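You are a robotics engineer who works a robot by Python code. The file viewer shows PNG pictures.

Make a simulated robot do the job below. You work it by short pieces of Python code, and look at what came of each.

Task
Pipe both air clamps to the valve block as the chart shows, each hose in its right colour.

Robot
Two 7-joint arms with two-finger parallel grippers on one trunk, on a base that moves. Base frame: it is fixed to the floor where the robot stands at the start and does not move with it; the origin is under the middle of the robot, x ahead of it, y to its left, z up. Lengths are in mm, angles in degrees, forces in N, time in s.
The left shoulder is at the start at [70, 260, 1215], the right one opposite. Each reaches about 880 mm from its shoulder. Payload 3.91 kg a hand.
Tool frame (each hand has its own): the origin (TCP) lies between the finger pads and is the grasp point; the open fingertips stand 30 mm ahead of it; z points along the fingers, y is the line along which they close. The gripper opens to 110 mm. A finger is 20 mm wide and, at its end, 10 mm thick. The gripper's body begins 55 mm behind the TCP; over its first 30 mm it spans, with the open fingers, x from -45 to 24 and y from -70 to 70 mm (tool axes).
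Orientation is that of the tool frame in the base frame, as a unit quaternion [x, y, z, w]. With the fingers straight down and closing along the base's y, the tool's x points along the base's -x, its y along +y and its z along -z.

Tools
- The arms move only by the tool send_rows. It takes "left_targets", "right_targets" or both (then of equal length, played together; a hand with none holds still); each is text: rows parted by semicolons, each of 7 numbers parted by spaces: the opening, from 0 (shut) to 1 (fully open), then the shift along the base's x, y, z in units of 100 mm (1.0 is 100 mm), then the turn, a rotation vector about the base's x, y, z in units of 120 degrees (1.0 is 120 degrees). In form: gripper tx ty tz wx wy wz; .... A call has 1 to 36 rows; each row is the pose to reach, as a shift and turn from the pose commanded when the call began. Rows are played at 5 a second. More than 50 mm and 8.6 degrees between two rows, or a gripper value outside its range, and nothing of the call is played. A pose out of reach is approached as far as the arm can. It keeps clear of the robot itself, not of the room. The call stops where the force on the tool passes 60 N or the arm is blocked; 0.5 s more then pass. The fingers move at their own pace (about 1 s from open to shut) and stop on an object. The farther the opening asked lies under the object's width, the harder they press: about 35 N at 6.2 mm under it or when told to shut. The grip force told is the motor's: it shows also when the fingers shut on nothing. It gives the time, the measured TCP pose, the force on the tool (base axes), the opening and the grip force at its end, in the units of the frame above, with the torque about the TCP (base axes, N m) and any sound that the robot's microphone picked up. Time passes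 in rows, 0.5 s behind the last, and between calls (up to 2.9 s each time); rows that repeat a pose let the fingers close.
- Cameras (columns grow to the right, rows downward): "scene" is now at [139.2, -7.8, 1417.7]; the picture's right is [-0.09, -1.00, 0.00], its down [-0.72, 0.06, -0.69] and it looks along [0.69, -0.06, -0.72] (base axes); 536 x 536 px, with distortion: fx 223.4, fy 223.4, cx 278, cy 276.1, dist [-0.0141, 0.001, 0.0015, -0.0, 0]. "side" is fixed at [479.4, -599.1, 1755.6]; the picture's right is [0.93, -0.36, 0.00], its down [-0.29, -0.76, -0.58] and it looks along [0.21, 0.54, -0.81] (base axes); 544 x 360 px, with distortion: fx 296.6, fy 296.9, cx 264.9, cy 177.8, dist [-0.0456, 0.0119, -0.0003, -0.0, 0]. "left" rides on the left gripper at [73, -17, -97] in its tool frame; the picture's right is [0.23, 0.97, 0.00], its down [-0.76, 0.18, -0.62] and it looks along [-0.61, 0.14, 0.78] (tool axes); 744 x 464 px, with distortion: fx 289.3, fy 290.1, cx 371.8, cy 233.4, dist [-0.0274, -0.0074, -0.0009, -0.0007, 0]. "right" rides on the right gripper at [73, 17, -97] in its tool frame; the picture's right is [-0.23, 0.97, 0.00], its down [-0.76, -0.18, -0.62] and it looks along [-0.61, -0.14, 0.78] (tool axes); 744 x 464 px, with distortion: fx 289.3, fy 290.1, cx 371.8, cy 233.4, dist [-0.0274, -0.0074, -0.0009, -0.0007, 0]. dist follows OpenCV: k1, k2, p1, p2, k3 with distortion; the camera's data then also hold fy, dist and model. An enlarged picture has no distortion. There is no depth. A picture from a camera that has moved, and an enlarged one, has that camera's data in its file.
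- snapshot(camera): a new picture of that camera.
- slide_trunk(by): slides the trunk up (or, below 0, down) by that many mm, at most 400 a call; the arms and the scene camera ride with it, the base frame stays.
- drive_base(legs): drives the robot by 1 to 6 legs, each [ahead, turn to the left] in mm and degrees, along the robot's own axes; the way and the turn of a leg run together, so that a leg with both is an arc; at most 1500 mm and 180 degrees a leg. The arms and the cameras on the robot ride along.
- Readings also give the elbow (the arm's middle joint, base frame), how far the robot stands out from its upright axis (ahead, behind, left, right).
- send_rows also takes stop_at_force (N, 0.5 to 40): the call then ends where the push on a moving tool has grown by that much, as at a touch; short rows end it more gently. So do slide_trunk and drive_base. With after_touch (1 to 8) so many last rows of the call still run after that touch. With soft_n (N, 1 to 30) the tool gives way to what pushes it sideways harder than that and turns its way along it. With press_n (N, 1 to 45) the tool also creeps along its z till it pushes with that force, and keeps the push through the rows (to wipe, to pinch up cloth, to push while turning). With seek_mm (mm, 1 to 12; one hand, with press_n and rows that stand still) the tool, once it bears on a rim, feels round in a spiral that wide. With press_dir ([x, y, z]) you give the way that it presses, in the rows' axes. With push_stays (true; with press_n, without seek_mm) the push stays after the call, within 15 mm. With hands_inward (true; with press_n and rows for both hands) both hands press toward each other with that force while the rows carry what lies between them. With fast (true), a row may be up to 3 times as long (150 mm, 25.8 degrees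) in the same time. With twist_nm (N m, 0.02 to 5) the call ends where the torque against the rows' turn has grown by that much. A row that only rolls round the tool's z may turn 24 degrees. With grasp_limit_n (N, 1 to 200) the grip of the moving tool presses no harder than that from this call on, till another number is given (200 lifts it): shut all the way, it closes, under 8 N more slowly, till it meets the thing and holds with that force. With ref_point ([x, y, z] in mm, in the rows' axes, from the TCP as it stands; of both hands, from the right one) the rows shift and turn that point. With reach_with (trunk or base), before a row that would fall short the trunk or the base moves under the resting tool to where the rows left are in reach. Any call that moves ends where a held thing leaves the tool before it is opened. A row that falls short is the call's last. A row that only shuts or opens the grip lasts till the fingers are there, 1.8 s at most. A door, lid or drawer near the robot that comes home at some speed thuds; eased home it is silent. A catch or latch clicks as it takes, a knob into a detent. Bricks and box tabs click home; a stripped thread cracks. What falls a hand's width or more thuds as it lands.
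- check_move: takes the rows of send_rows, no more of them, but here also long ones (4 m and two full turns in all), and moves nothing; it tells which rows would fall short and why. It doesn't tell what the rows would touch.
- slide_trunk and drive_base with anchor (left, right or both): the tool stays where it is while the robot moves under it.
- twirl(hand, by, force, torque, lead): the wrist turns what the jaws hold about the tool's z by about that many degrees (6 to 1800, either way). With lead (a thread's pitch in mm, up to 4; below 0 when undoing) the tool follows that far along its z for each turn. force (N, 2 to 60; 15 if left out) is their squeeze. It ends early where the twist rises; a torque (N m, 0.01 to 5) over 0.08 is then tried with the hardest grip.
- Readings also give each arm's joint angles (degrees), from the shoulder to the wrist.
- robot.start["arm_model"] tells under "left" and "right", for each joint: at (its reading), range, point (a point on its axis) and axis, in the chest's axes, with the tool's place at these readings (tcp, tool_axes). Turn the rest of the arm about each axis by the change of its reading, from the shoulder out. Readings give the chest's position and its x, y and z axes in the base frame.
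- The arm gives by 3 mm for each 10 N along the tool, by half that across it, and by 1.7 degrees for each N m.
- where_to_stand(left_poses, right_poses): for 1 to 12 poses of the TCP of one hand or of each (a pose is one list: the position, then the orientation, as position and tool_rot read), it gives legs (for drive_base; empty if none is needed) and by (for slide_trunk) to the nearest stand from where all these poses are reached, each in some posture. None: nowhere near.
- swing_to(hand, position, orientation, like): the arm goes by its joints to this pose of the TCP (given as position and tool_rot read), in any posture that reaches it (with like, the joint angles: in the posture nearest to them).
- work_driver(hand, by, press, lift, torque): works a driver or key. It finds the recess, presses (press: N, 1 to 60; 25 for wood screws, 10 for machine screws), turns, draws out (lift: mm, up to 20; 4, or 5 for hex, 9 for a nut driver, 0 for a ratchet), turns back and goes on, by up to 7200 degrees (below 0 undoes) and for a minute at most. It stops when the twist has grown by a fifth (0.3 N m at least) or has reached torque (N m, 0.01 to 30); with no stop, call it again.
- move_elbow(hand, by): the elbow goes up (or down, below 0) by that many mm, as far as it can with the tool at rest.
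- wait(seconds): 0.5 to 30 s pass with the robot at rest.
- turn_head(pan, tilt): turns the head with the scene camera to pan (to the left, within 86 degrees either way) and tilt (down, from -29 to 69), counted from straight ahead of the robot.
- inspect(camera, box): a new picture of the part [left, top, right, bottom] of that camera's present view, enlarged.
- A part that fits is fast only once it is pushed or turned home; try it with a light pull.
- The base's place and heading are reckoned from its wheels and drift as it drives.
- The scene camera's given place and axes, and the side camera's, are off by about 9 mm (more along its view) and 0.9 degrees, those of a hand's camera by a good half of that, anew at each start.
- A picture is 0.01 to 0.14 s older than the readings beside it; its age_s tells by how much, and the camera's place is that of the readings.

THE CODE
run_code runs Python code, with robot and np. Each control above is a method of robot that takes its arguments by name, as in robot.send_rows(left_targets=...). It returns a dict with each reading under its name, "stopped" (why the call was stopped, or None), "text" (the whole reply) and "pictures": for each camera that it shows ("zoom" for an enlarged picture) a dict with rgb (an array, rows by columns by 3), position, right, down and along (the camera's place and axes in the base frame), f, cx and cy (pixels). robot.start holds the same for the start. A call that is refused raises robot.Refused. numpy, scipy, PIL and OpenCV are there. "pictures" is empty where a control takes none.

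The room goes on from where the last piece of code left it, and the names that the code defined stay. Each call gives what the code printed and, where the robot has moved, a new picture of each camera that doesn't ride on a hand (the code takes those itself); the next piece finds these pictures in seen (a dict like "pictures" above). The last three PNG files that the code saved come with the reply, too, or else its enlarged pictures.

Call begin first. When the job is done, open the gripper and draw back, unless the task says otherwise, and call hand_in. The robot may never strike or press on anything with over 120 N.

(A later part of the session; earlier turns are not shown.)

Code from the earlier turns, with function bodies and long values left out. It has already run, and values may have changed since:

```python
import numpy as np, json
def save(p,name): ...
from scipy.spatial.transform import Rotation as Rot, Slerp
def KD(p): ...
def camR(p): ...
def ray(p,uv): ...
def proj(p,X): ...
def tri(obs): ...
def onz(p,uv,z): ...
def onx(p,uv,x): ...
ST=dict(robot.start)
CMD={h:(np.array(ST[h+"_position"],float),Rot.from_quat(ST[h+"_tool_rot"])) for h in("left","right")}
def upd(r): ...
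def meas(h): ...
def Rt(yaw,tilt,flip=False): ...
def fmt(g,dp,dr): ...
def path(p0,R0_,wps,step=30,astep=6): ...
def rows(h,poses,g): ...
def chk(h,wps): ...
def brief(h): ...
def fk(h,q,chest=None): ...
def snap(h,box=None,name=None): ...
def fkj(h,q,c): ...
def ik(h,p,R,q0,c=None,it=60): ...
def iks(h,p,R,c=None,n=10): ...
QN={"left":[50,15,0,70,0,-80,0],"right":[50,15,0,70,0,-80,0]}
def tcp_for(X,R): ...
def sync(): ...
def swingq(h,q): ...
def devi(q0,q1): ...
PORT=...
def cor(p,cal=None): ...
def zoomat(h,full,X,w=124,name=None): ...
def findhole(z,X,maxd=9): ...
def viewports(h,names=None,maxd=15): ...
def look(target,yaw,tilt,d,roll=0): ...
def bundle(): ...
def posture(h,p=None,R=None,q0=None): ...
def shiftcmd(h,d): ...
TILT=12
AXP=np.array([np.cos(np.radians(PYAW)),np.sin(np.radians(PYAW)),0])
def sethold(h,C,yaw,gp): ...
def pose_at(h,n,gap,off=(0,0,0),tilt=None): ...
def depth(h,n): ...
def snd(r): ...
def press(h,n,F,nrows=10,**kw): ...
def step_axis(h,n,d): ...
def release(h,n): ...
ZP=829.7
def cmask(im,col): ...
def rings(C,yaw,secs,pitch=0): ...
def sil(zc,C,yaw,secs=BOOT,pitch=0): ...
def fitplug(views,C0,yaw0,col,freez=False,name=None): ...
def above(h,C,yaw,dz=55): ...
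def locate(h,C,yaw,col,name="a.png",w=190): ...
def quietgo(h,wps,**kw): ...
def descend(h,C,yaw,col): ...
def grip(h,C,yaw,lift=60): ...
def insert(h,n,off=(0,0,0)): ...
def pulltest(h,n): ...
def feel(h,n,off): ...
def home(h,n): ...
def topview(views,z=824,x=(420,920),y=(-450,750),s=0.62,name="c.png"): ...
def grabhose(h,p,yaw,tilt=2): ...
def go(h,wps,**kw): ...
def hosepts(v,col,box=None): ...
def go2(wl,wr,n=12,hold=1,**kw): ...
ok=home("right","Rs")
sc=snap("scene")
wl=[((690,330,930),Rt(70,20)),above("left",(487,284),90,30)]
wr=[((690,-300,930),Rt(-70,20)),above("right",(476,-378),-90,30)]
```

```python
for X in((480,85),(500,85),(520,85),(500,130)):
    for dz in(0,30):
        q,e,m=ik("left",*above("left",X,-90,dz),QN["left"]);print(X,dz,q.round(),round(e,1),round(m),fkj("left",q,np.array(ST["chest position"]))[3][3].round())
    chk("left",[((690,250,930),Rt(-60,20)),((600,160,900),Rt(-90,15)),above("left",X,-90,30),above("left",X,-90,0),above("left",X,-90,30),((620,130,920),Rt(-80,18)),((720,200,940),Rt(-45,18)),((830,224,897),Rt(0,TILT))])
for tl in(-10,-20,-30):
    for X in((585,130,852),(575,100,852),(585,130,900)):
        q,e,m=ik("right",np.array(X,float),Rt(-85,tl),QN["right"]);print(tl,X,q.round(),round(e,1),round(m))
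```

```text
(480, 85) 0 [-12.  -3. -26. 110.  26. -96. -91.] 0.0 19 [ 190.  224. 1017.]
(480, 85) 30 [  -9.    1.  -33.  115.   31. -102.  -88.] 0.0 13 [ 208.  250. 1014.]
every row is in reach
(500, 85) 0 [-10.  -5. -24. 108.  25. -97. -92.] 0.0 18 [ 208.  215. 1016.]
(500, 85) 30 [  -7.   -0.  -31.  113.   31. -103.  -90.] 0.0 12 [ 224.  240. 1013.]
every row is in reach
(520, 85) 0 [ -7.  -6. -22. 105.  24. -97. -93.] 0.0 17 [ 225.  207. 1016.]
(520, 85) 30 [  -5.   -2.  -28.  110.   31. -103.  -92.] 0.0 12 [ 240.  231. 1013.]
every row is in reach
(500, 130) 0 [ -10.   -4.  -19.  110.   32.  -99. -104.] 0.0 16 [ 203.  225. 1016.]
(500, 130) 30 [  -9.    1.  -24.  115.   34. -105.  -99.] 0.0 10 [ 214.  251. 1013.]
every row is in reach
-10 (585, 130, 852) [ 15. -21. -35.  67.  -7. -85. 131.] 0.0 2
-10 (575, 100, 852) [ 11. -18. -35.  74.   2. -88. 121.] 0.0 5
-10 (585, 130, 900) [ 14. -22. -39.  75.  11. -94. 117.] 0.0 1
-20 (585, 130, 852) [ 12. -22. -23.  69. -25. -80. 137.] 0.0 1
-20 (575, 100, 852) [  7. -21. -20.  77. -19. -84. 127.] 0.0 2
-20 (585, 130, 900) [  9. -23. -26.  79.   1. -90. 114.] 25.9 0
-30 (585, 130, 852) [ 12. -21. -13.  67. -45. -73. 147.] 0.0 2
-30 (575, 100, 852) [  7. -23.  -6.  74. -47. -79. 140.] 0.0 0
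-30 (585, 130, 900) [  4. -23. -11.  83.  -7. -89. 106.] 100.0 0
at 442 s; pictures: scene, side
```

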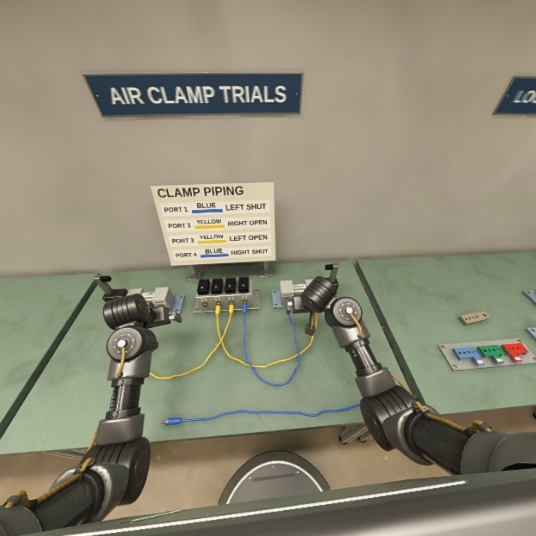

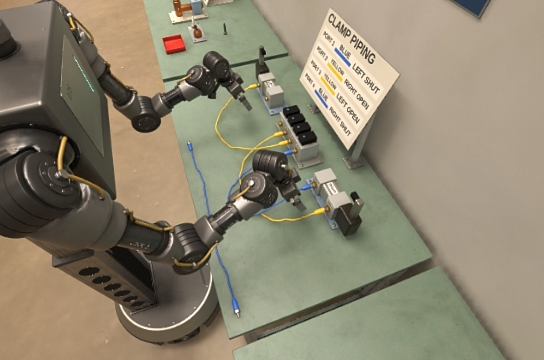

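```python
quietgo("right",[((730,-330,1010),Rt(0,28))])
quietgo("left",wl,g=0.36,step=20,hold=3)
C,yaw,f=locate("left",(487,284,ZP),90,"b",w=220); save(f,"b.png")
```

```text
right t 443.7 p [ 730.1 -332.2 1008.9] err [ 0.1 -2.2 -1.1] [0.31 0.34 0.19] F [-0.6, 1.0, 0.2] T [-0.02, -0.02, -0.03] open 109.6 0.1 
   q [21.3, -10.2, 32.8, 106.4, -39.9, -97.4, 5.9] elbow [402.2, -211.2, 1050.9] stop None
left t 448.8 p [484.8 280.5 883. ] err [-2.2   1.49  1.  ] [-0.15  0.28  0.44] F [0.2, -0.5, 0.0] T [0.0, 0.0, 0.01] open 39.7 0.0 
   q [1.5, 31.7, -49.2, 118.3, 46.0, -109.9, 96.5] elbow [267.6, 438.8, 1058.8] stop None
plug [484.53 275.81 829.7 ] yaw 89.2 mis 0.048
at 449 s; pictures: scene, side, a.png, b.png
```

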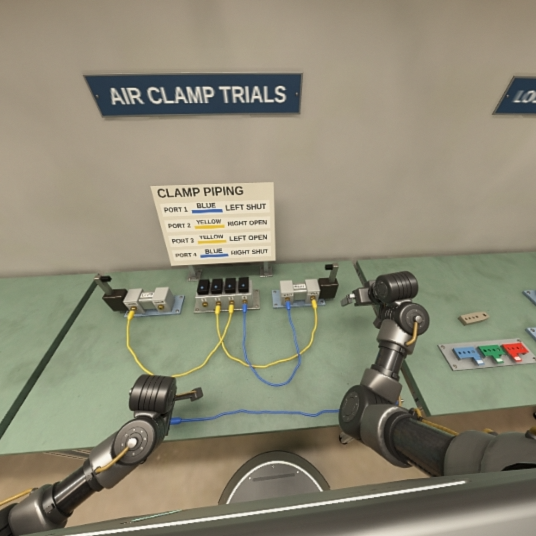

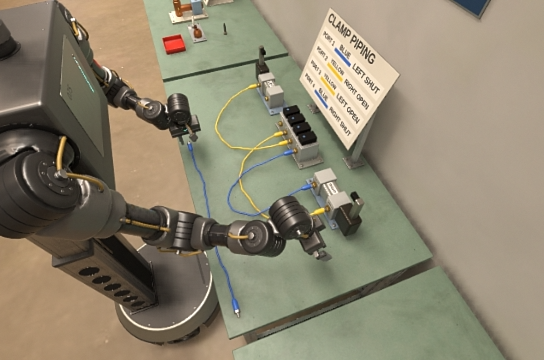

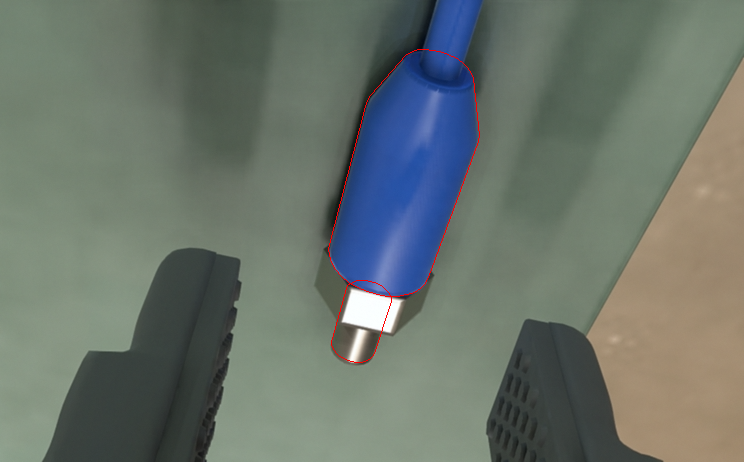

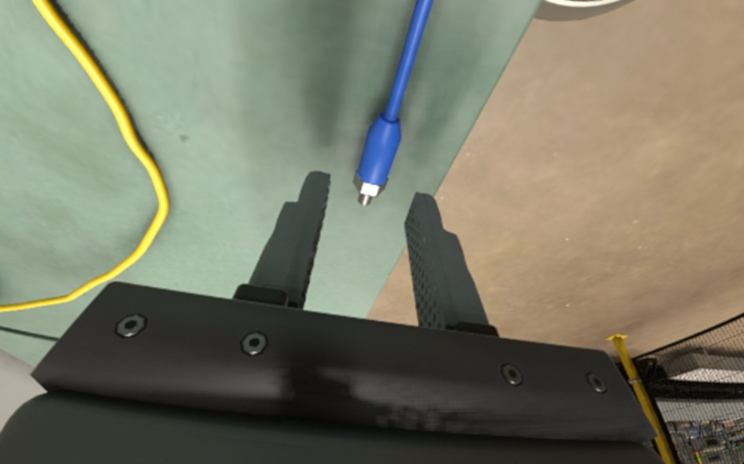

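```python
def descend(h,C,yaw,col,top=28):
    quietgo(h,[above(h,C,yaw,top),above(h,C,yaw,14)],step=10,hold=3)
    C,yaw,f=locate(h,C,yaw,col,"a.png",w=150)
    quietgo(h,[above(h,C,yaw,8)],step=5,hold=1)
    p,R=above(h,C,yaw,-5)
    r=quietgo(h,[(p,R)],step=1.0,stop_at_force=3.5)
    z=meas(h)[0][2]; print("touch z",z)
    if not r["stopped"] or z>853.8: print("UNEXPECTED"); return None
    CMD[h]=(np.r_[p[:2],z],R)
    quietgo(h,[(CMD[h][0]+[0,0,0.8],None)],hold=1)
    return C,yaw
o=descend("left",C,yaw,"b")
if o and grip("left",*o,lift=24):
    w=[((545,370,876),Rt(82,TILT)),((565,500,876),Rt(84,TILT))]
    r=chk("left",w+[((570,740,876),Rt(88,TILT))])
    if "every row" in r["text"]: quietgo("left",w,step=10,hold=1)
    sc=snap("scene"); topview([sc],z=826,name="a.png")
```

```text
left t 450.1 p [484.5 272.2 866.5] err [0.04 1.38 0.5 ] [-0.14  0.34  0.69] F [0.1, 0.6, 0.1] T [0.0, 0.0, 0.01] open 39.7 0.1 
   q [0.8, 30.0, -49.6, 115.6, 45.9, -107.4, 96.0] elbow [266.7, 428.0, 1052.9] stop None
plug [484.49 274.37 829.7 ] yaw 90.3 mis 0.058
left t 450.8 p [482.2 271.2 860.3] err [-2.31  1.82  0.3 ] [-0.23  0.34  0.36] F [-0.2, -0.2, -0.1] T [0.0, 0.01, 0.03] open 39.7 0.1 
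   q [0.4, 29.3, -49.4, 114.6, 46.3, -106.6, 96.0] elbow [264.6, 426.0, 1050.9] stop None
left t 453.6 p [484.7 270.8 851.5] err [0. 0. 0.] [0. 0. 0.] F [-0.1, -0.1, 1.1] T [0.02, 0.0, 0.02] open 39.7 0.1 
   q [-0.4, 28.3, -48.4, 112.8, 46.9, -104.9, 94.3] elbow [256.6, 419.3, 1048.2] stop stopped in row 12 (left hand): the force on the tool changed by as much as was asked; the commanded pose now lies on the row's line, as far along as the tool got
  >> stopped in row 12 (left hand): the force on the tool changed by as much as was asked; the commanded pose now lies on the row's line, as far along as the tool got
touch z 851.5
left t 454.1 p [484.6 271.  852.6] err [0.09 1.62 0.3 ] [-0.23  0.34  0.36] F [0.2, -0.3, 0.4] T [0.01, 0.01, -0.03] open 39.7 0.0 
   q [-0.3, 28.4, -48.4, 112.9, 46.8, -105.0, 94.4] elbow [256.6, 419.3, 1048.2] stop None
left t 455.7 p [484.6 271.1 852.5] err [0.09 1.72 0.2 ] [-0.23  0.34  0.36] F [0.0, -0.9, -0.6] T [0.01, 0.01, 0.02] open 15.6 35.5 
   q [-0.3, 28.4, -48.4, 112.9, 46.8, -105.0, 94.4] elbow [256.6, 419.3, 1048.2] stop None
tip in tool [-31.68   0.    29.53]
left t 456.7 p [483.9 269.9 864.8] err [-0.61  0.52  0.5 ] [-0.15  0.26  0.35] F [-0.3, 0.7, 0.0] T [0.01, -0.01, -0.02] open 15.6 34.9 
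   q [0.7, 29.6, -49.5, 115.2, 45.8, -107.2, 96.5] elbow [266.3, 428.2, 1047.3] stop None
left t 457.6 p [483.1 270.9 877.1] err [-1.41  1.52  0.8 ] [-0.06  0.34  0.44] F [-0.4, -0.2, 0.5] T [0.01, 0.03, 0.06] open 15.6 35.0 
   q [1.6, 30.8, -50.3, 117.5, 44.9, -109.3, 98.5] elbow [272.5, 430.9, 1056.0] stop None
every row is in reach
left t 463.4 p [562.9 501.1 875.9] err [-2.1  1.1 -0.1] [-0.04  0.18  0.4 ] F [-0.3, 0.2, -0.1] T [-0.02, -0.01, 0.03] open 15.6 35.0 
   q [1.2, 19.0, 4.1, 95.3, 49.6, -99.2, 30.8] elbow [281.3, 383.2, 1035.1] stop None
at 464 s; pictures: scene, side, b.png, c.png, a.png
```

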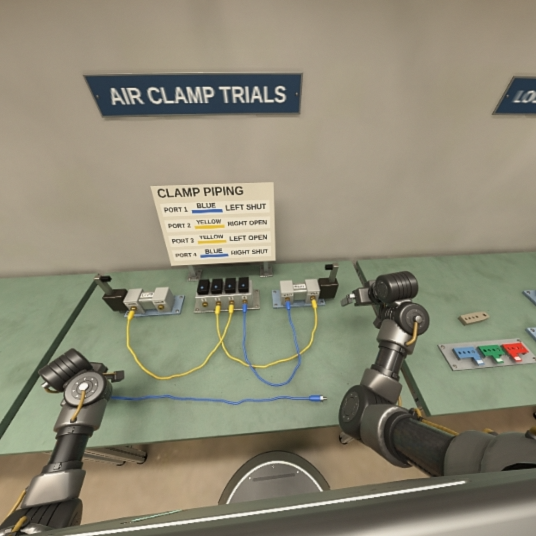

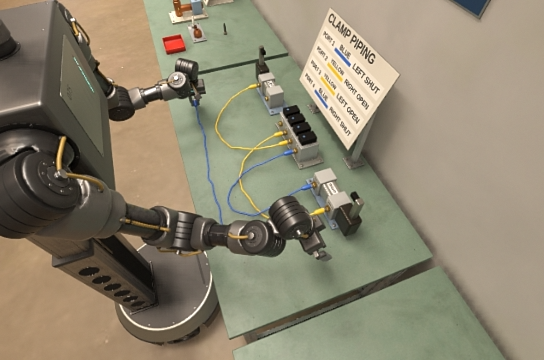

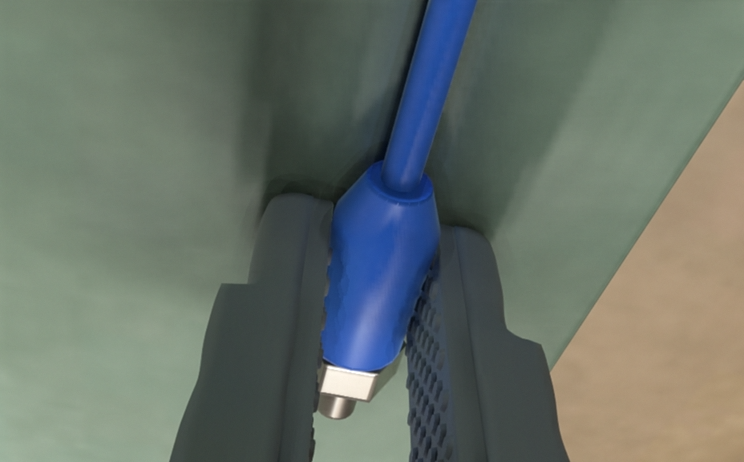

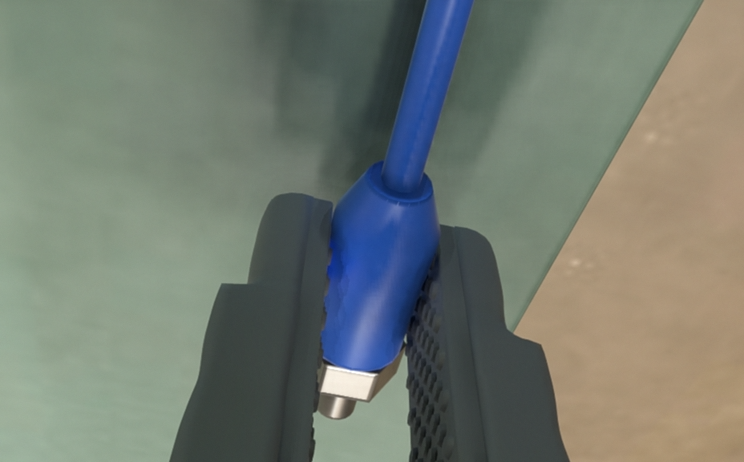

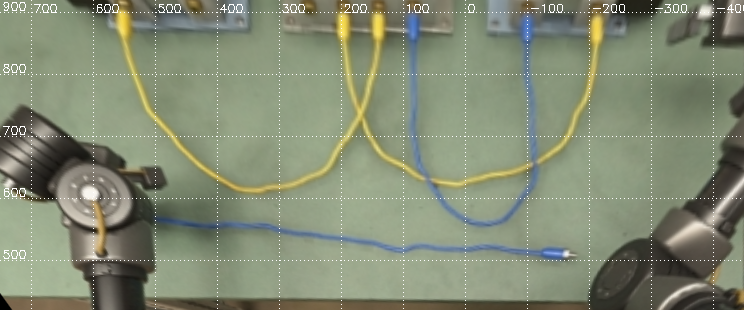

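```python
h="left"
quietgo(h,[((565,728,872),Rt(89,TILT)),((565,728,860),Rt(89,TILT))],step=10,hold=1)
snap(h,None,"b.png")
quietgo(h,[((565,728,849),None)],step=1,stop_at_force=3.5)
quietgo(h,[(None,None)],g=0.36,hold=3)
quietgo(h,[(CMD[h][0]+[0,0,55],None)],step=10,hold=2)
snap(h,None,"c.png")
sc=snap("scene"); topview([sc],z=826,name="a.png")
```

```text
left t 472.0 p [563.9 729.3 858.3] err [-1.1  1.3 -1.7] [-0.31  0.06  0.44] F [0.2, 0.6, -0.4] T [0.0, 0.01, 0.0] open 15.6 35.5 
   q [23.7, 25.5, 43.1, 51.9, 28.6, -75.5, 12.3] elbow [397.1, 443.9, 1097.3] stop None
left t 475.2 p [564.6 728.4 852.2] err [0. 0. 0.] [0. 0. 0.] F [-0.6, -0.1, 0.8] T [0.06, 0.02, 0.0] open 15.6 35.0 
   q [24.1, 25.5, 43.7, 50.2, 27.9, -73.9, 12.6] elbow [397.0, 441.1, 1097.0] stop stopped in row 11 (left hand): the force on the tool changed by as much as was asked; the commanded pose now lies on the row's line, as far along as the tool got
  >> stopped in row 11 (left hand): the force on the tool changed by as much as was asked; the commanded pose now lies on the row's line, as far along as the tool got
left t 476.6 p [564.8 728.7 851.8] err [ 0.2  0.3 -0.4] [0. 0. 0.] F [0.4, 0.1, -0.4] T [0.02, -0.01, -0.03] open 39.4 0.1 
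   q [24.1, 25.6, 43.7, 50.0, 27.8, -73.7, 12.6] elbow [397.0, 441.1, 1097.0] stop None
left t 478.4 p [563.7 728.4 906.7] err [-0.9  0.  -0.5] [0. 0. 0.] F [0.1, 0.6, 0.4] T [0.0, 0.0, -0.01] open 39.4 0.0 
   q [21.3, 26.9, 38.3, 61.6, 33.0, -85.8, 11.5] elbow [385.7, 448.1, 1091.8] stop None
at 478 s; pictures: scene, side, b.png, c.png, a.png
```

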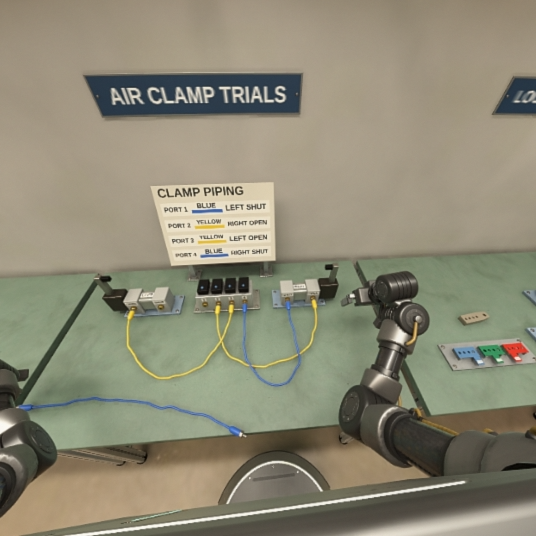

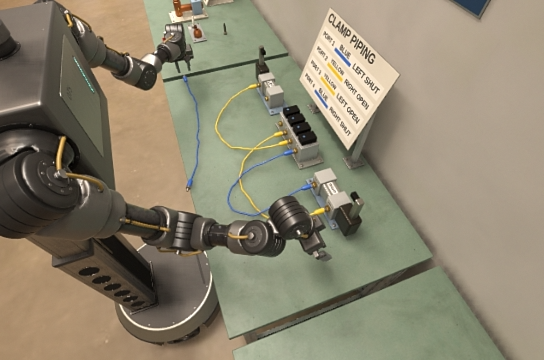

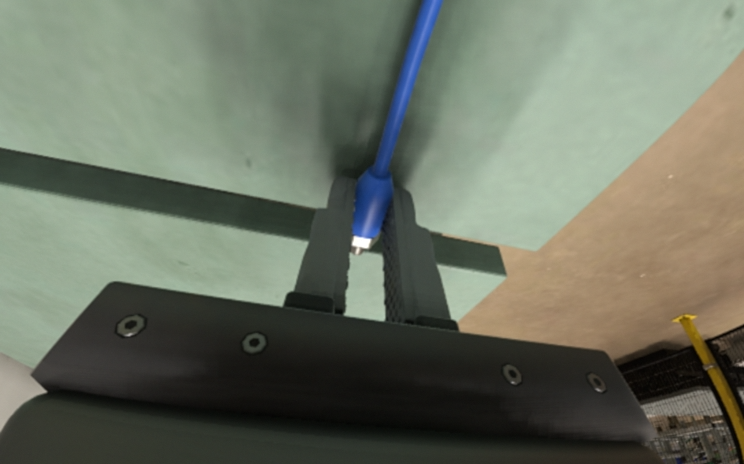

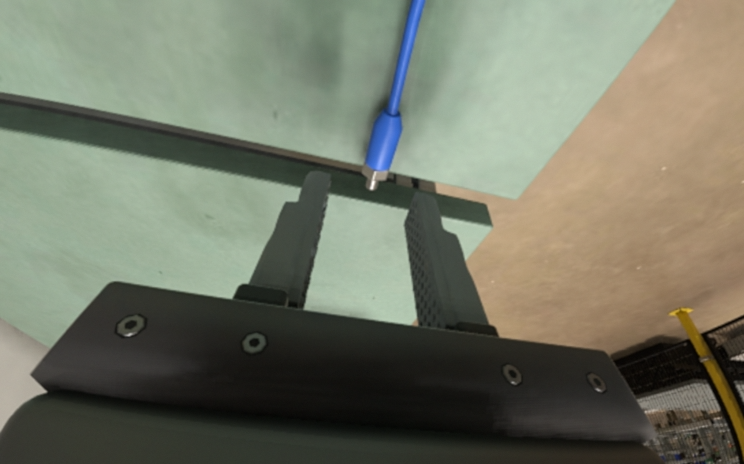

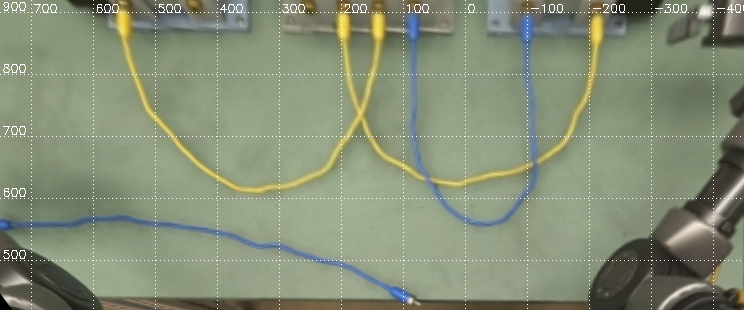

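```python
z=snap("scene",[200,400,270,460],"a.png"); z2=snap("side",[170,160,215,200],"b.png")
w=[((680,560,940),Rt(50,22)),((700,380,950),Rt(0,25)),((680,280,935),Rt(-60,20)),((580,200,900),Rt(-110,15))]
for X,yw in(((447,103),-125),((480,175),-120)):
    for dz in(0,30):
        q,e,m=ik("left",*above("left",X,yw,dz),QN["left"]);print(X,dz,q.round(),round(e,1),round(m),fkj("left",q,np.array(ST["chest position"]))[3][3].round())
    chk("left",w+[above("left",X,yw,30),above("left",X,yw,0),above("left",X,yw,25),((560,150,900),Rt(-100,15)),((620,150,920),Rt(-80,18)),((720,200,940),Rt(-45,18)),((830,224,897),Rt(0,TILT))])
```

```text
(447, 103) 0 [ -13.   -1.  -27.  112.   24. -104. -123.] 0.0 11 [ 185.  241. 1017.]
(447, 103) 30 [ -11.    2.  -31.  117.   27. -109. -120.] 0.0 6 [ 197.  259. 1015.]
left hand would fall short: row 4, 5, 6, 7, 8, 9 (row 4: joint 6 at its end (1 is at the shoulder); short by 59.0 mm and 140.0 degrees; another posture of the arm reaches the last pose; with reach_with the robot looks for a place from which the rows are in reach)
(480, 175) 0 [ -11.   -2.  -12.  111.   25. -106. -134.] 0.0 9 [ 199.  237. 1015.]
(480, 175) 30 [ -10.    1.  -15.  116.   27. -112. -131.] 0.0 3 [ 206.  256. 1014.]
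left hand would fall short: row 4, 5, 6, 7, 8, 9 (row 4: joint 6 at its end (1 is at the shoulder); short by 59.0 mm and 140.0 degrees; another posture of the arm reaches the last pose; with reach_with the robot looks for a place from which the rows are in reach)
at 478 s; pictures: scene, side, a.png, b.png
```

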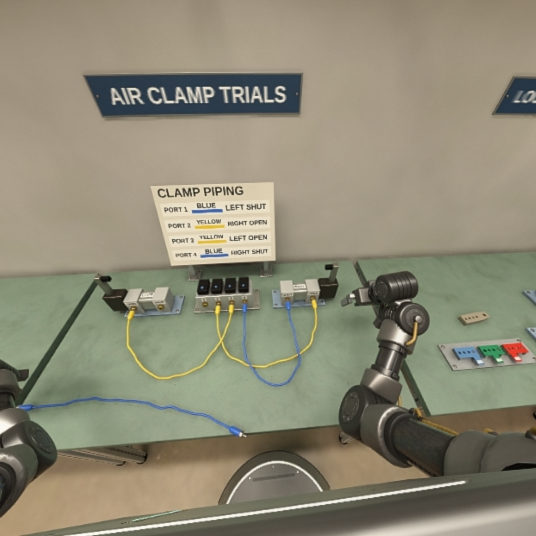

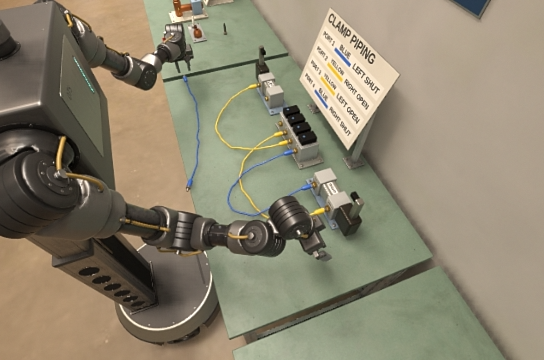

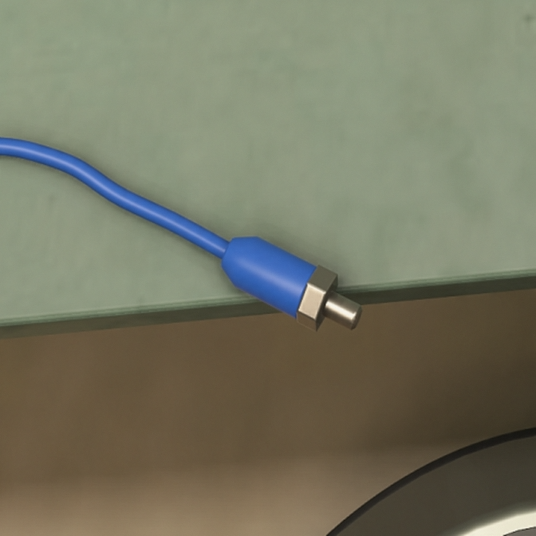

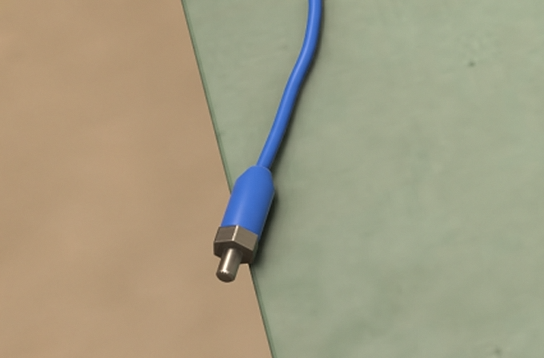

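```python
quietgo(h,w[:3],step=30)
q,e,m=ik("left",*above("left",(447,103),-125,30),QN["left"])
qq,e,m=ik("left",np.array([600,200,910.]),Rt(-100,18),q,it=12);print(qq,e,m)
posture("left",(600,200,910),Rt(-100,18),q0=qq)
X=(447,103);yw=-125
r=chk("left",[above("left",X,yw,30),above("left",X,yw,0),above("left",X,yw,25),((560,150,900),Rt(-100,15)),((620,150,920),Rt(-80,18)),((720,200,940),Rt(-45,18)),((830,224,897),Rt(0,TILT))])
```

```text
left t 484.7 p [680.  280.9 934.6] err [ 0.   0.9 -0.4] [-0.27 -0.18  0.05] F [1.0, -0.8, -0.3] T [0.0, -0.02, -0.02] open 39.4 0.0 
   q [16.7, -10.1, 21.6, 98.6, 16.0, -107.6, -94.1] elbow [377.5, 205.2, 1040.6] stop None
[   6.89   -4.69   -2.49  103.01   32.35 -115.   -126.81] 5.773665070442048 0.0
ik [   7.   -7.    1.  103.   27. -115. -124.] 2.7 0
left t 486.0 p [599.8 199.3 909.8] err [-0.2 -0.7 -0.2] [ 0.05  0.33 -0.32] F [0.0, -0.2, -0.2] T [0.02, -0.02, 0.01] open 39.4 0.1 
   q [6.6, -8.0, 2.7, 103.4, 22.1, -115.4, -122.2] elbow [314.6, 205.6, 1023.3] stop None
every row is in reach
at 486 s; pictures: scene, side
```

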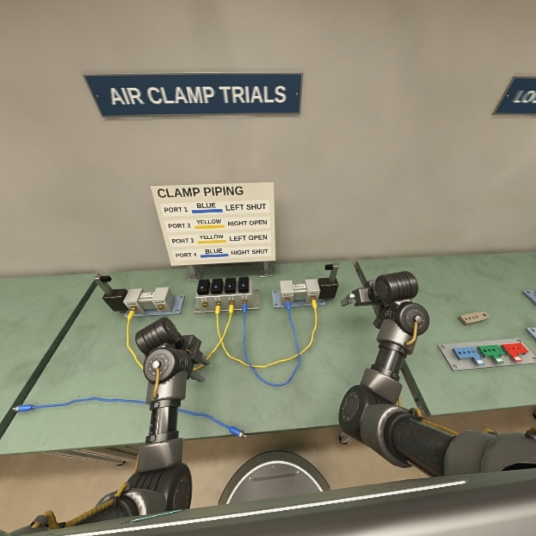

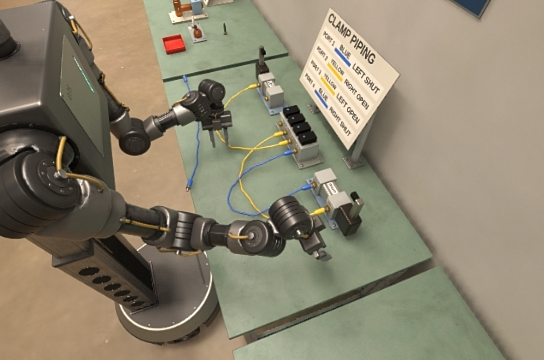

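```python
quietgo(h,[((540,150,888),Rt(-105,TILT)),above("left",X,yw,30)],step=12,astep=4,hold=3)
C,yaw,f=locate("left",(447,103,ZP),-125,"b",w=220); save(f,"b.png")
```

```text
left t 489.8 p [449.7 106.7 882.5] err [-0.16 -0.39  0.5 ] [-0.13 -0.16  0.11] F [-1.4, -1.5, 0.3] T [-0.01, -0.01, 0.02] open 39.4 0.1 
   q [-14.0, -2.9, -22.4, 117.6, 11.9, -108.6, -114.8] elbow [179.4, 228.6, 1015.0] stop None
plug [442.83  97.91 829.7 ] yaw -117.9 mis 0.065
at 490 s; pictures: scene, side, a.png, b.png
```

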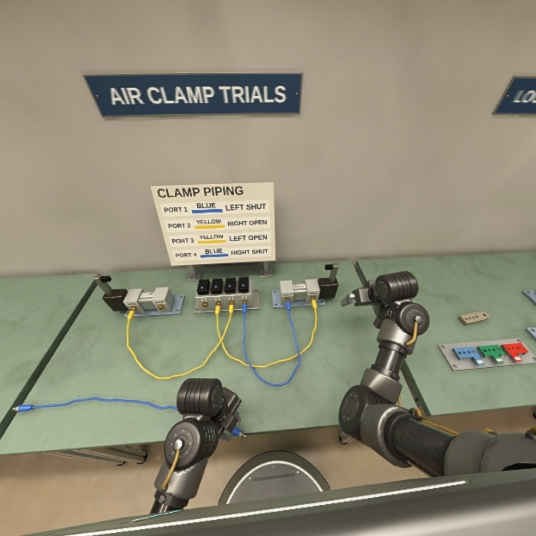

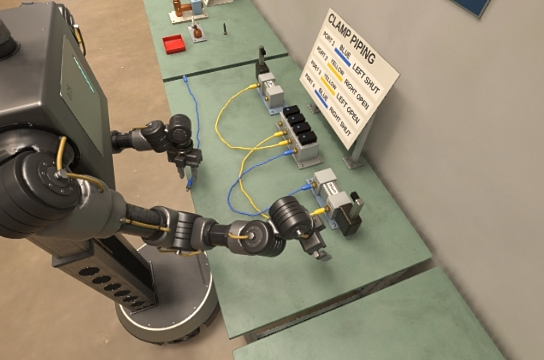

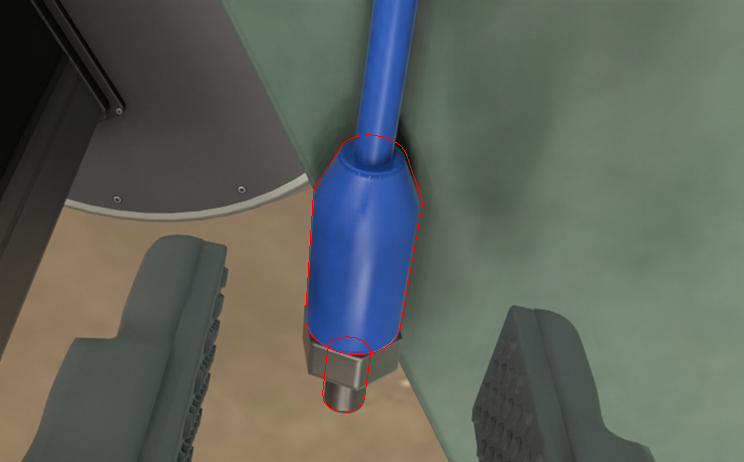

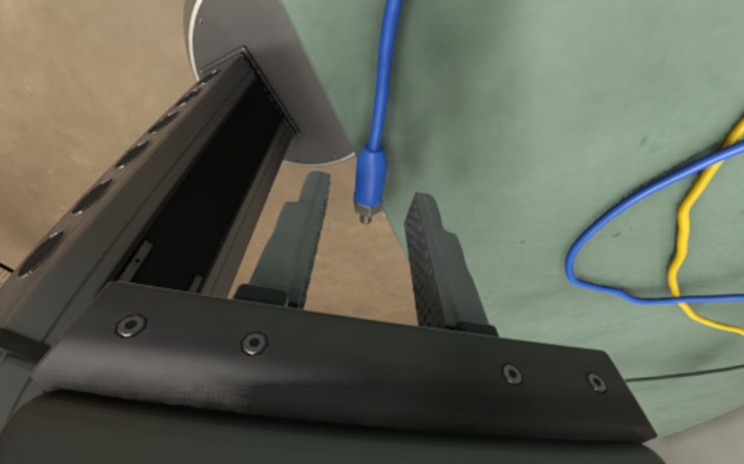

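```python
o=descend("left",C,yaw,"b")
if o:
    C,yaw=o; u=np.array([-np.sin(np.radians(yaw)),np.cos(np.radians(yaw)),0]); print(u)
    quietgo(h,[(CMD[h][0]+1.5*u,None)],hold=1)
    ok=grip("left",C+1.5*u,yaw,lift=24)
```

```text
left t 491.3 p [446.  102.  865.5] err [ 0.83 -0.31 -0.5 ] [-0.08 -0.13 -0.13] F [0.3, -0.1, 0.6] T [-0.03, 0.01, 0.03] open 39.4 0.1 
   q [-15.4, -3.2, -22.6, 115.4, 13.3, -103.9, -109.8] elbow [168.3, 224.5, 1020.5] stop None
plug [443.18  98.7  829.7 ] yaw -118.1 mis 0.08
left t 492.0 p [447.4 102.9 860.6] err [ 1.87 -0.2   0.6 ] [-0.04  0.02  0.01] F [-0.2, 0.3, -0.4] T [0.0, -0.03, -0.01] open 39.4 0.0 
   q [-15.6, -3.6, -21.9, 114.4, 13.3, -102.9, -110.6] elbow [167.2, 226.1, 1021.0] stop None
left t 494.9 p [445.7 103.8 850.6] err [0. 0. 0.] [0. 0. 0.] F [0.4, -0.1, 0.6] T [0.02, -0.02, 0.02] open 40.0 0.4 
   q [-16.0, -3.9, -21.4, 113.0, 13.2, -101.2, -111.3] elbow [166.7, 223.8, 1019.6] stop stopped in row 12 (left hand): the force on the tool changed by as much as was asked; the commanded pose now lies on the row's line, as far along as the tool got
  >> stopped in row 12 (left hand): the force on the tool changed by as much as was asked; the commanded pose now lies on the row's line, as far along as the tool got
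touch z 850.6
left t 495.3 p [445.2 103.  852.5] err [-0.33 -0.1   1.1 ] [-0.08 -0.13  0.03] F [0.2, 0.4, -1.1] T [0.01, 0.0, 0.0] open 39.4 0.0 
   q [-16.0, -3.9, -21.4, 113.2, 13.2, -101.4, -111.2] elbow [166.7, 223.8, 1019.6] stop None
[ 0.88 -0.47  0.  ]
left t 495.8 p [445.2 103.  852.5] err [-1.65  0.6   1.1 ] [-0.08 -0.13  0.03] F [0.5, 0.1, -0.5] T [0.02, 0.01, 0.01] open 39.4 0.1 
   q [-16.0, -3.9, -21.4, 113.2, 13.2, -101.4, -111.2] elbow [166.7, 223.8, 1019.6] stop None
left t 497.8 p [445.4 103.  852.5] err [-1.45  0.6   1.1 ] [-0.08 -0.13  0.03] F [-0.2, -0.1, 0.1] T [-0.01, 0.02, 0.01] open 15.3 34.8 
   q [-15.9, -3.9, -21.4, 113.1, 13.2, -101.4, -111.2] elbow [166.7, 223.8, 1019.6] stop None
tip in tool [-32.45   0.    29.7 ]
left t 498.8 p [445.9 103.4 864.4] err [-0.95  1.    1.  ] [-0.08 -0.13  0.03] F [-0.5, -0.1, -0.9] T [0.01, 0.02, -0.03] open 15.3 34.7 
   q [-15.5, -3.4, -22.1, 115.1, 12.9, -103.6, -110.0] elbow [170.8, 225.8, 1021.0] stop None
left t 499.4 p [447.  102.8 874.7] err [ 0.15  0.4  -0.7 ] [-0.04  0.02  0.01] F [-0.7, 0.2, 0.4] T [0.01, 0.05, 0.02] open 15.3 35.4 
   q [-15.1, -3.0, -22.8, 117.1, 12.6, -105.7, -108.8] elbow [169.0, 229.8, 1019.0] stop None
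at 499 s; pictures: scene, side, a.png, b.png, c.png
```

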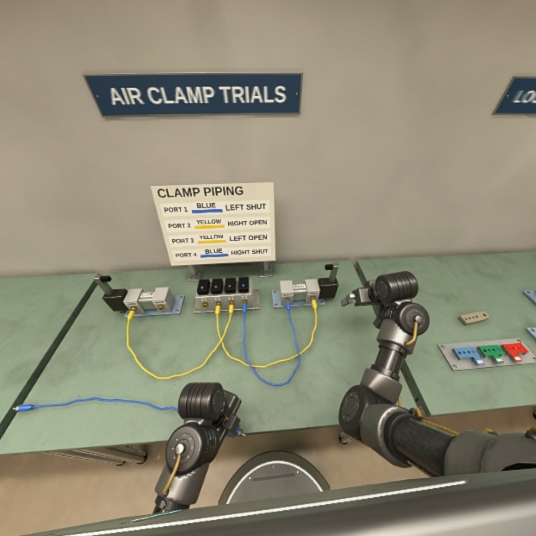

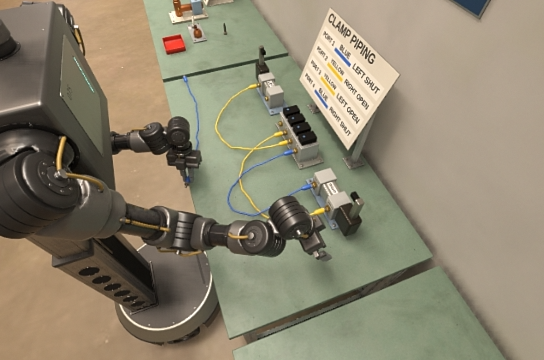

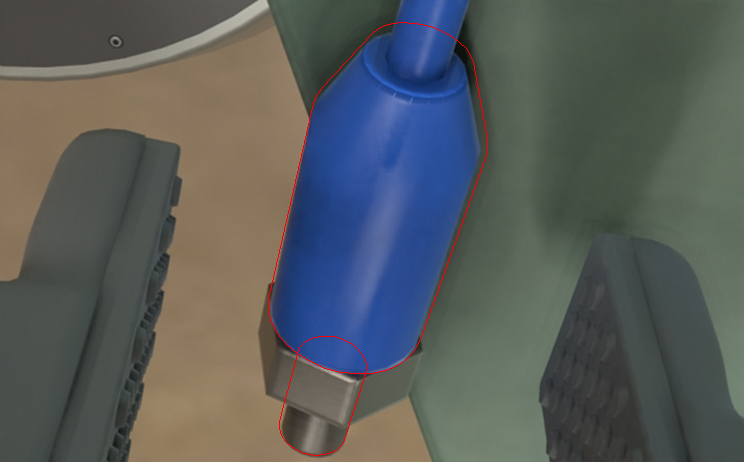

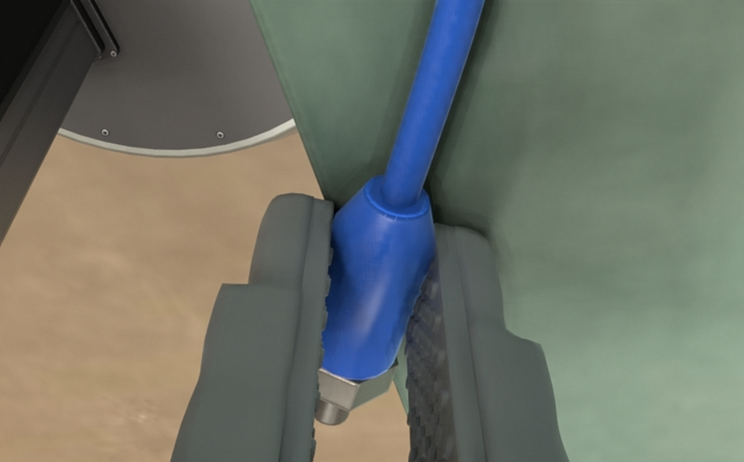

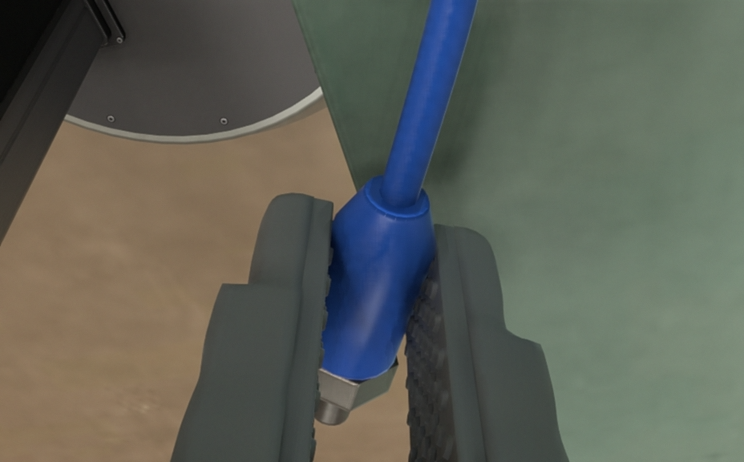

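```python
w=[((540,80,895),Rt(-100,TILT)),((660,65,930),Rt(-70,18)),((750,65,950),Rt(-20,22)),((770,80,950),Rt(5,18))]
w2=[((775,224,935),Rt(3,14)),pose_at("left","1",30,(0,0,8))]
r=chk("left",w+w2)
if "every row" in r["text"]:
    quietgo(h,w,step=12,astep=4,hold=1)
snap("side",[150,50,330,230],"b.png")
```

```text
left hand would fall short: row 3, 4, 5 (row 3: the arm would meet the robot's body; short by 67.0 mm and 36.0 degrees; another posture of the arm reaches the last pose; with reach_with the robot looks for a place from which the rows are in reach)
at 499 s; pictures: scene, side, b.png
```

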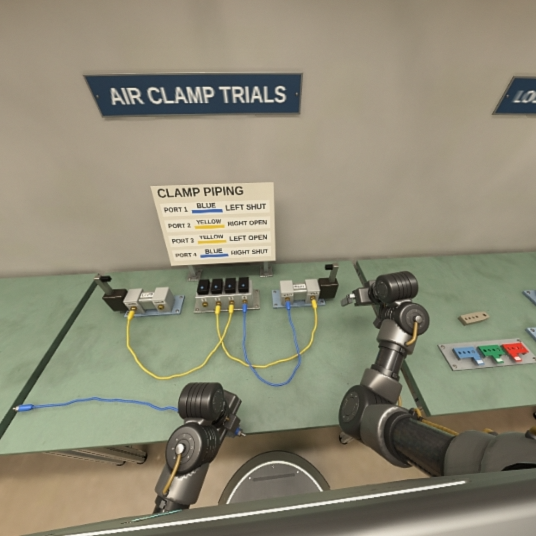

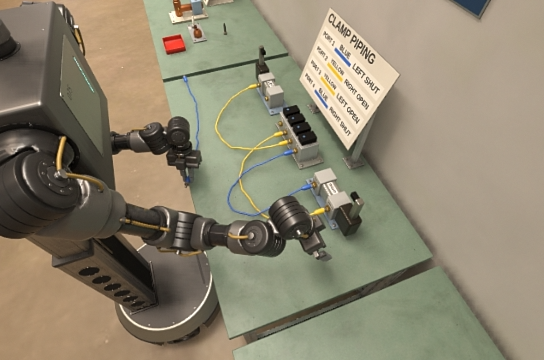

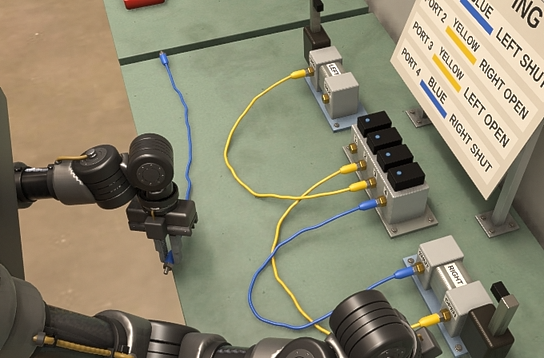

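```python
cands={
"a":[((540,80,895),Rt(-100,TILT)),((660,70,920),Rt(-75,14)),((760,75,935),Rt(-60,16)),((775,85,935),Rt(5,16))],
"b":[((540,85,895),Rt(-100,TILT)),((660,90,920),Rt(-75,14)),((765,100,935),Rt(-60,14)),((775,105,935),Rt(5,14))],
"c":[((540,80,895),Rt(-100,TILT)),((660,70,915),Rt(-70,20)),((740,80,925),Rt(-45,28)),((765,90,930),Rt(5,25))],
"d":[((540,80,895),Rt(-100,TILT)),((660,70,920),Rt(-80,8)),((760,70,935),Rt(-70,8)),((780,80,935),Rt(5,12))]}
for k,w in cands.items():
    print(k); chk("left",w+w2)
    chk("left",path(*CMD["left"],w+w2,step=40,astep=8)[:36])
```

```text
a
left hand would fall short: row 3, 4, 5 (row 3: the arm would meet the robot's body; short by 66.0 mm and 10.0 degrees; another posture of the arm reaches the last pose; with reach_with the robot looks for a place from which the rows are in reach)
left hand would fall short: row 9, 10, 11, 12, 13, 14, 15, 16, 17, 18, 19, 20, 21 (row 9: the arm would meet the robot's body; short by 33.0 mm and 5.0 degrees; another posture of the arm reaches the last pose; with reach_with the robot looks for a place from which the rows are in reach)
b
left hand would fall short: row 3, 4 (row 3: the arm would meet the robot's body; short by 36.0 mm and 5.0 degrees; another posture of the arm reaches the last pose; with reach_with the robot looks for a place from which the rows are in reach)
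left hand would fall short: row 10, 11, 12, 13, 14, 15, 16, 17, 18, 19 (row 10: the arm would meet the robot's body; short by 33.0 mm and 5.0 degrees; another posture of the arm reaches the last pose; with reach_with the robot looks for a place from which the rows are in reach)
c
left hand would fall short: row 2, 3, 4, 5 (row 2: the arm would meet the robot's body; short by 10.0 mm and 3.0 degrees; another posture of the arm reaches the last pose; with reach_with the robot looks for a place from which the rows are in reach)
left hand would fall short: row 7, 8, 9, 10, 11, 12, 13, 14, 15, 16, 17, 18, 19, 20, 21 (row 7: the arm would meet the robot's body; short by 10.0 mm and 3.0 degrees; another posture of the arm reaches the last pose; with reach_with the robot looks for a place from which the rows are in reach)
d
left hand would fall short: row 3, 4 (row 3: the arm would meet the robot's body; short by 21.0 mm and 2.0 degrees; another posture of the arm reaches the last pose; with reach_with the robot looks for a place from which the rows are in reach)
left hand would fall short: row 10, 11, 12, 13, 14, 15, 16, 17, 18, 19, 20 (row 10: the arm would meet the robot's body; short by 21.0 mm and 2.0 degrees; another posture of the arm reaches the last pose; with reach_with the robot looks for a place from which the rows are in reach)
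at 499 s; pictures: scene, side
```

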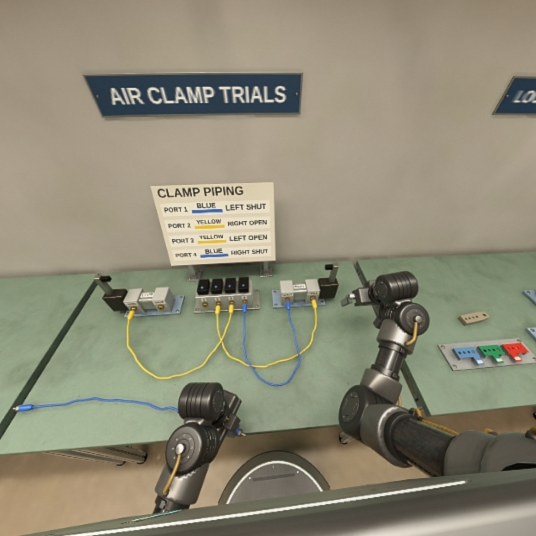

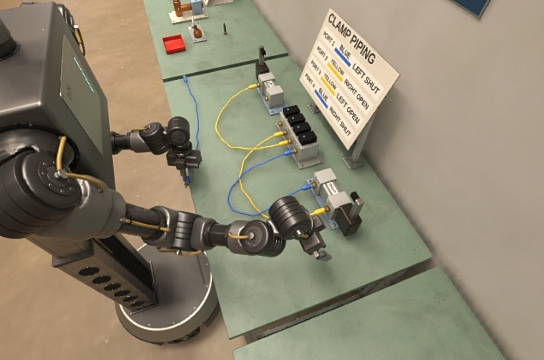

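```python
quietgo(h,[((540,80,895),Rt(-100,TILT)),((640,70,915),Rt(-78,12))],step=12,astep=4,hold=1)
r=upd(robot.move_elbow(hand="left",by=25)); brief("left"); snd(r)
cands={"a":[((700,70,930),Rt(-55,14)),((760,80,935),Rt(-25,16)),((775,85,935),Rt(5,16))],
"d":[((760,70,935),Rt(-70,8)),((780,80,935),Rt(5,12))],
"e":[((730,70,930),Rt(-30,16)),((775,85,935),Rt(5,16))]}
for k,w in cands.items():
    print(k); chk("left",path(*CMD["left"],w+w2,step=20,astep=5)[:36])
```

```text
left t 503.4 p [640.   69.8 916.4] err [ 0.  -0.2  1.4] [-0.09  0.11 -0.02] F [0.3, 0.4, -0.3] T [0.02, 0.02, 0.0] open 15.3 35.3 
   q [12.2, -8.3, -23.5, 95.1, 30.4, -104.3, -82.6] elbow [350.1, 190.8, 1033.8] stop None
left t 504.9 p [640.4  69.6 916.8] err [ 0.4 -0.4  1.8] [-0.1   0.1  -0.09] F [0.7, 0.1, -0.6] T [0.0, -0.03, 0.0] open 15.3 35.2 
   q [23.8, -0.7, -47.0, 86.7, 83.1, -113.2, -112.3] elbow [412.4, 228.9, 1056.9] stop None
a
left hand would fall short: row 7, 8, 9, 10, 11, 12, 13, 14, 15, 16, 17, 18, 19, 20, 21 (row 7: the arm would meet the robot's body; short by 9.0 mm and 4.0 degrees; another posture of the arm reaches the last pose; with reach_with the robot looks for a place from which the rows are in reach)
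d
left hand would fall short: row 6, 7, 8, 9, 10, 11, 12, 13, 14, 15, 16, 17, 18, 19, 20, 21, 22, 23, 24 (row 6: the arm would meet the robot's body; short by 4.0 mm and 0.0 degrees; another posture of the arm reaches the last pose; with reach_with the robot looks for a place from which the rows are in reach)
e
left hand would fall short: row 7, 8, 9, 10, 11, 12, 13, 14, 15, 16, 17, 18, 19 (row 7: the arm would meet the robot's body; short by 9.0 mm and 5.0 degrees; another posture of the arm reaches the last pose; with reach_with the robot looks for a place from which the rows are in reach)
at 505 s; pictures: scene, side
```

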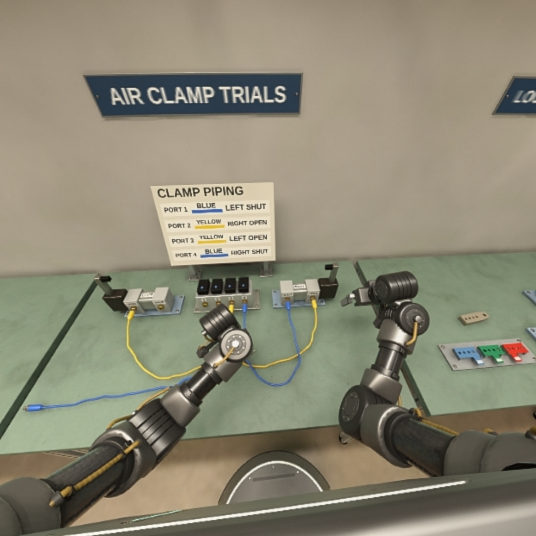

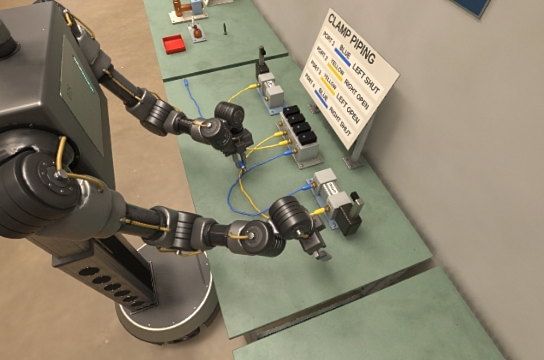

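```python
def Rl(yaw,lean,az):
    ax=np.array([np.sin(np.radians(az)),-np.cos(np.radians(az)),0]); return Rot.from_rotvec(np.radians(lean)*ax)*Rt(yaw,0)
print(Rl(0,12,0).as_quat(),Rt(0,12).as_quat())
best=None
for az in(10,30,50):
  for ln in(15,25):
    w=[((660,70,925),Rl(-70,ln,az)),((730,70,935),Rl(-35,ln,az)),((770,85,940),Rl(5,ln,az/2))]
    ps=path(*CMD["left"],w+w2,step=22,astep=6)
    t=robot.check_move(left_targets=rows("left",ps[:36],0))["text"];print(az,ln,len(ps),t[:160])
```

```text
[0.   0.99 0.   0.1 ] [-0.    0.99  0.    0.1 ]
10 15 26 every row is in reach
10 25 27 every row is in reach
30 15 26 every row is in reach
30 25 28 every row is in reach
50 15 27 left hand would fall short: row 8, 9, 10, 11, 12, 13, 14, 15, 16, 17, 18, 19, 20, 21, 22, 23, 24, 25 (row 8: the arm would meet the robot's body; short by 13.0 
50 25 29 left hand would fall short: row 6, 7, 8, 9, 10, 11, 12, 13, 14, 15, 16, 17, 18, 19, 20, 21, 22, 23, 24, 25, 26, 27, 28 (row 6: the arm would meet the robot's bo
at 505 s; pictures: scene, side
```

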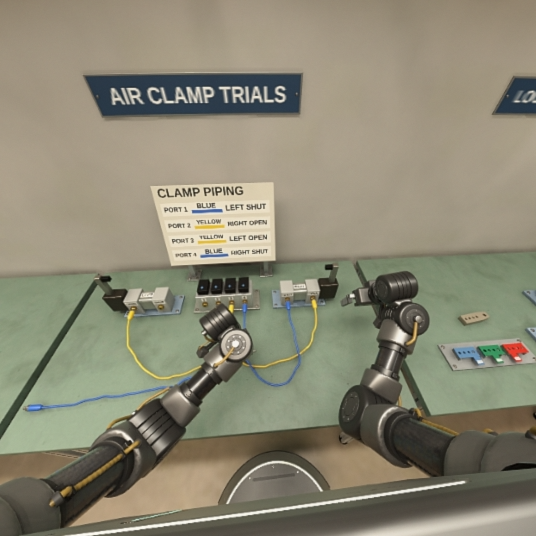

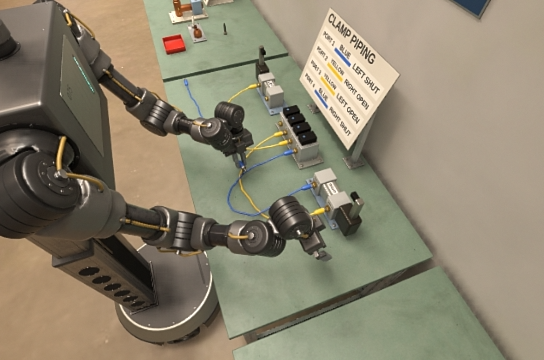

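```python
az,ln=20,20
w=[((660,70,925),Rl(-70,ln,az)),((730,70,935),Rl(-35,ln,az)),((770,85,940),Rl(5,ln,az/2))]
quietgo(h,w,step=12,astep=4,hold=1)
sc=snap("scene"); topview([sc],z=826,name="a.png"); snap("side",[150,50,330,230],"b.png")
```

```text
left t 510.7 p [769.8  84.5 942.2] err [-0.2 -0.5  2.2] [ 0.05  0.14 -0.1 ] F [-0.6, 0.6, -1.1] T [0.0, 0.03, -0.02] open 15.3 35.2 
   q [30.6, -12.0, -33.0, 69.7, 68.0, -82.7, -28.7] elbow [452.4, 163.5, 1087.5] stop None
at 511 s; pictures: scene, side, a.png, b.png
```

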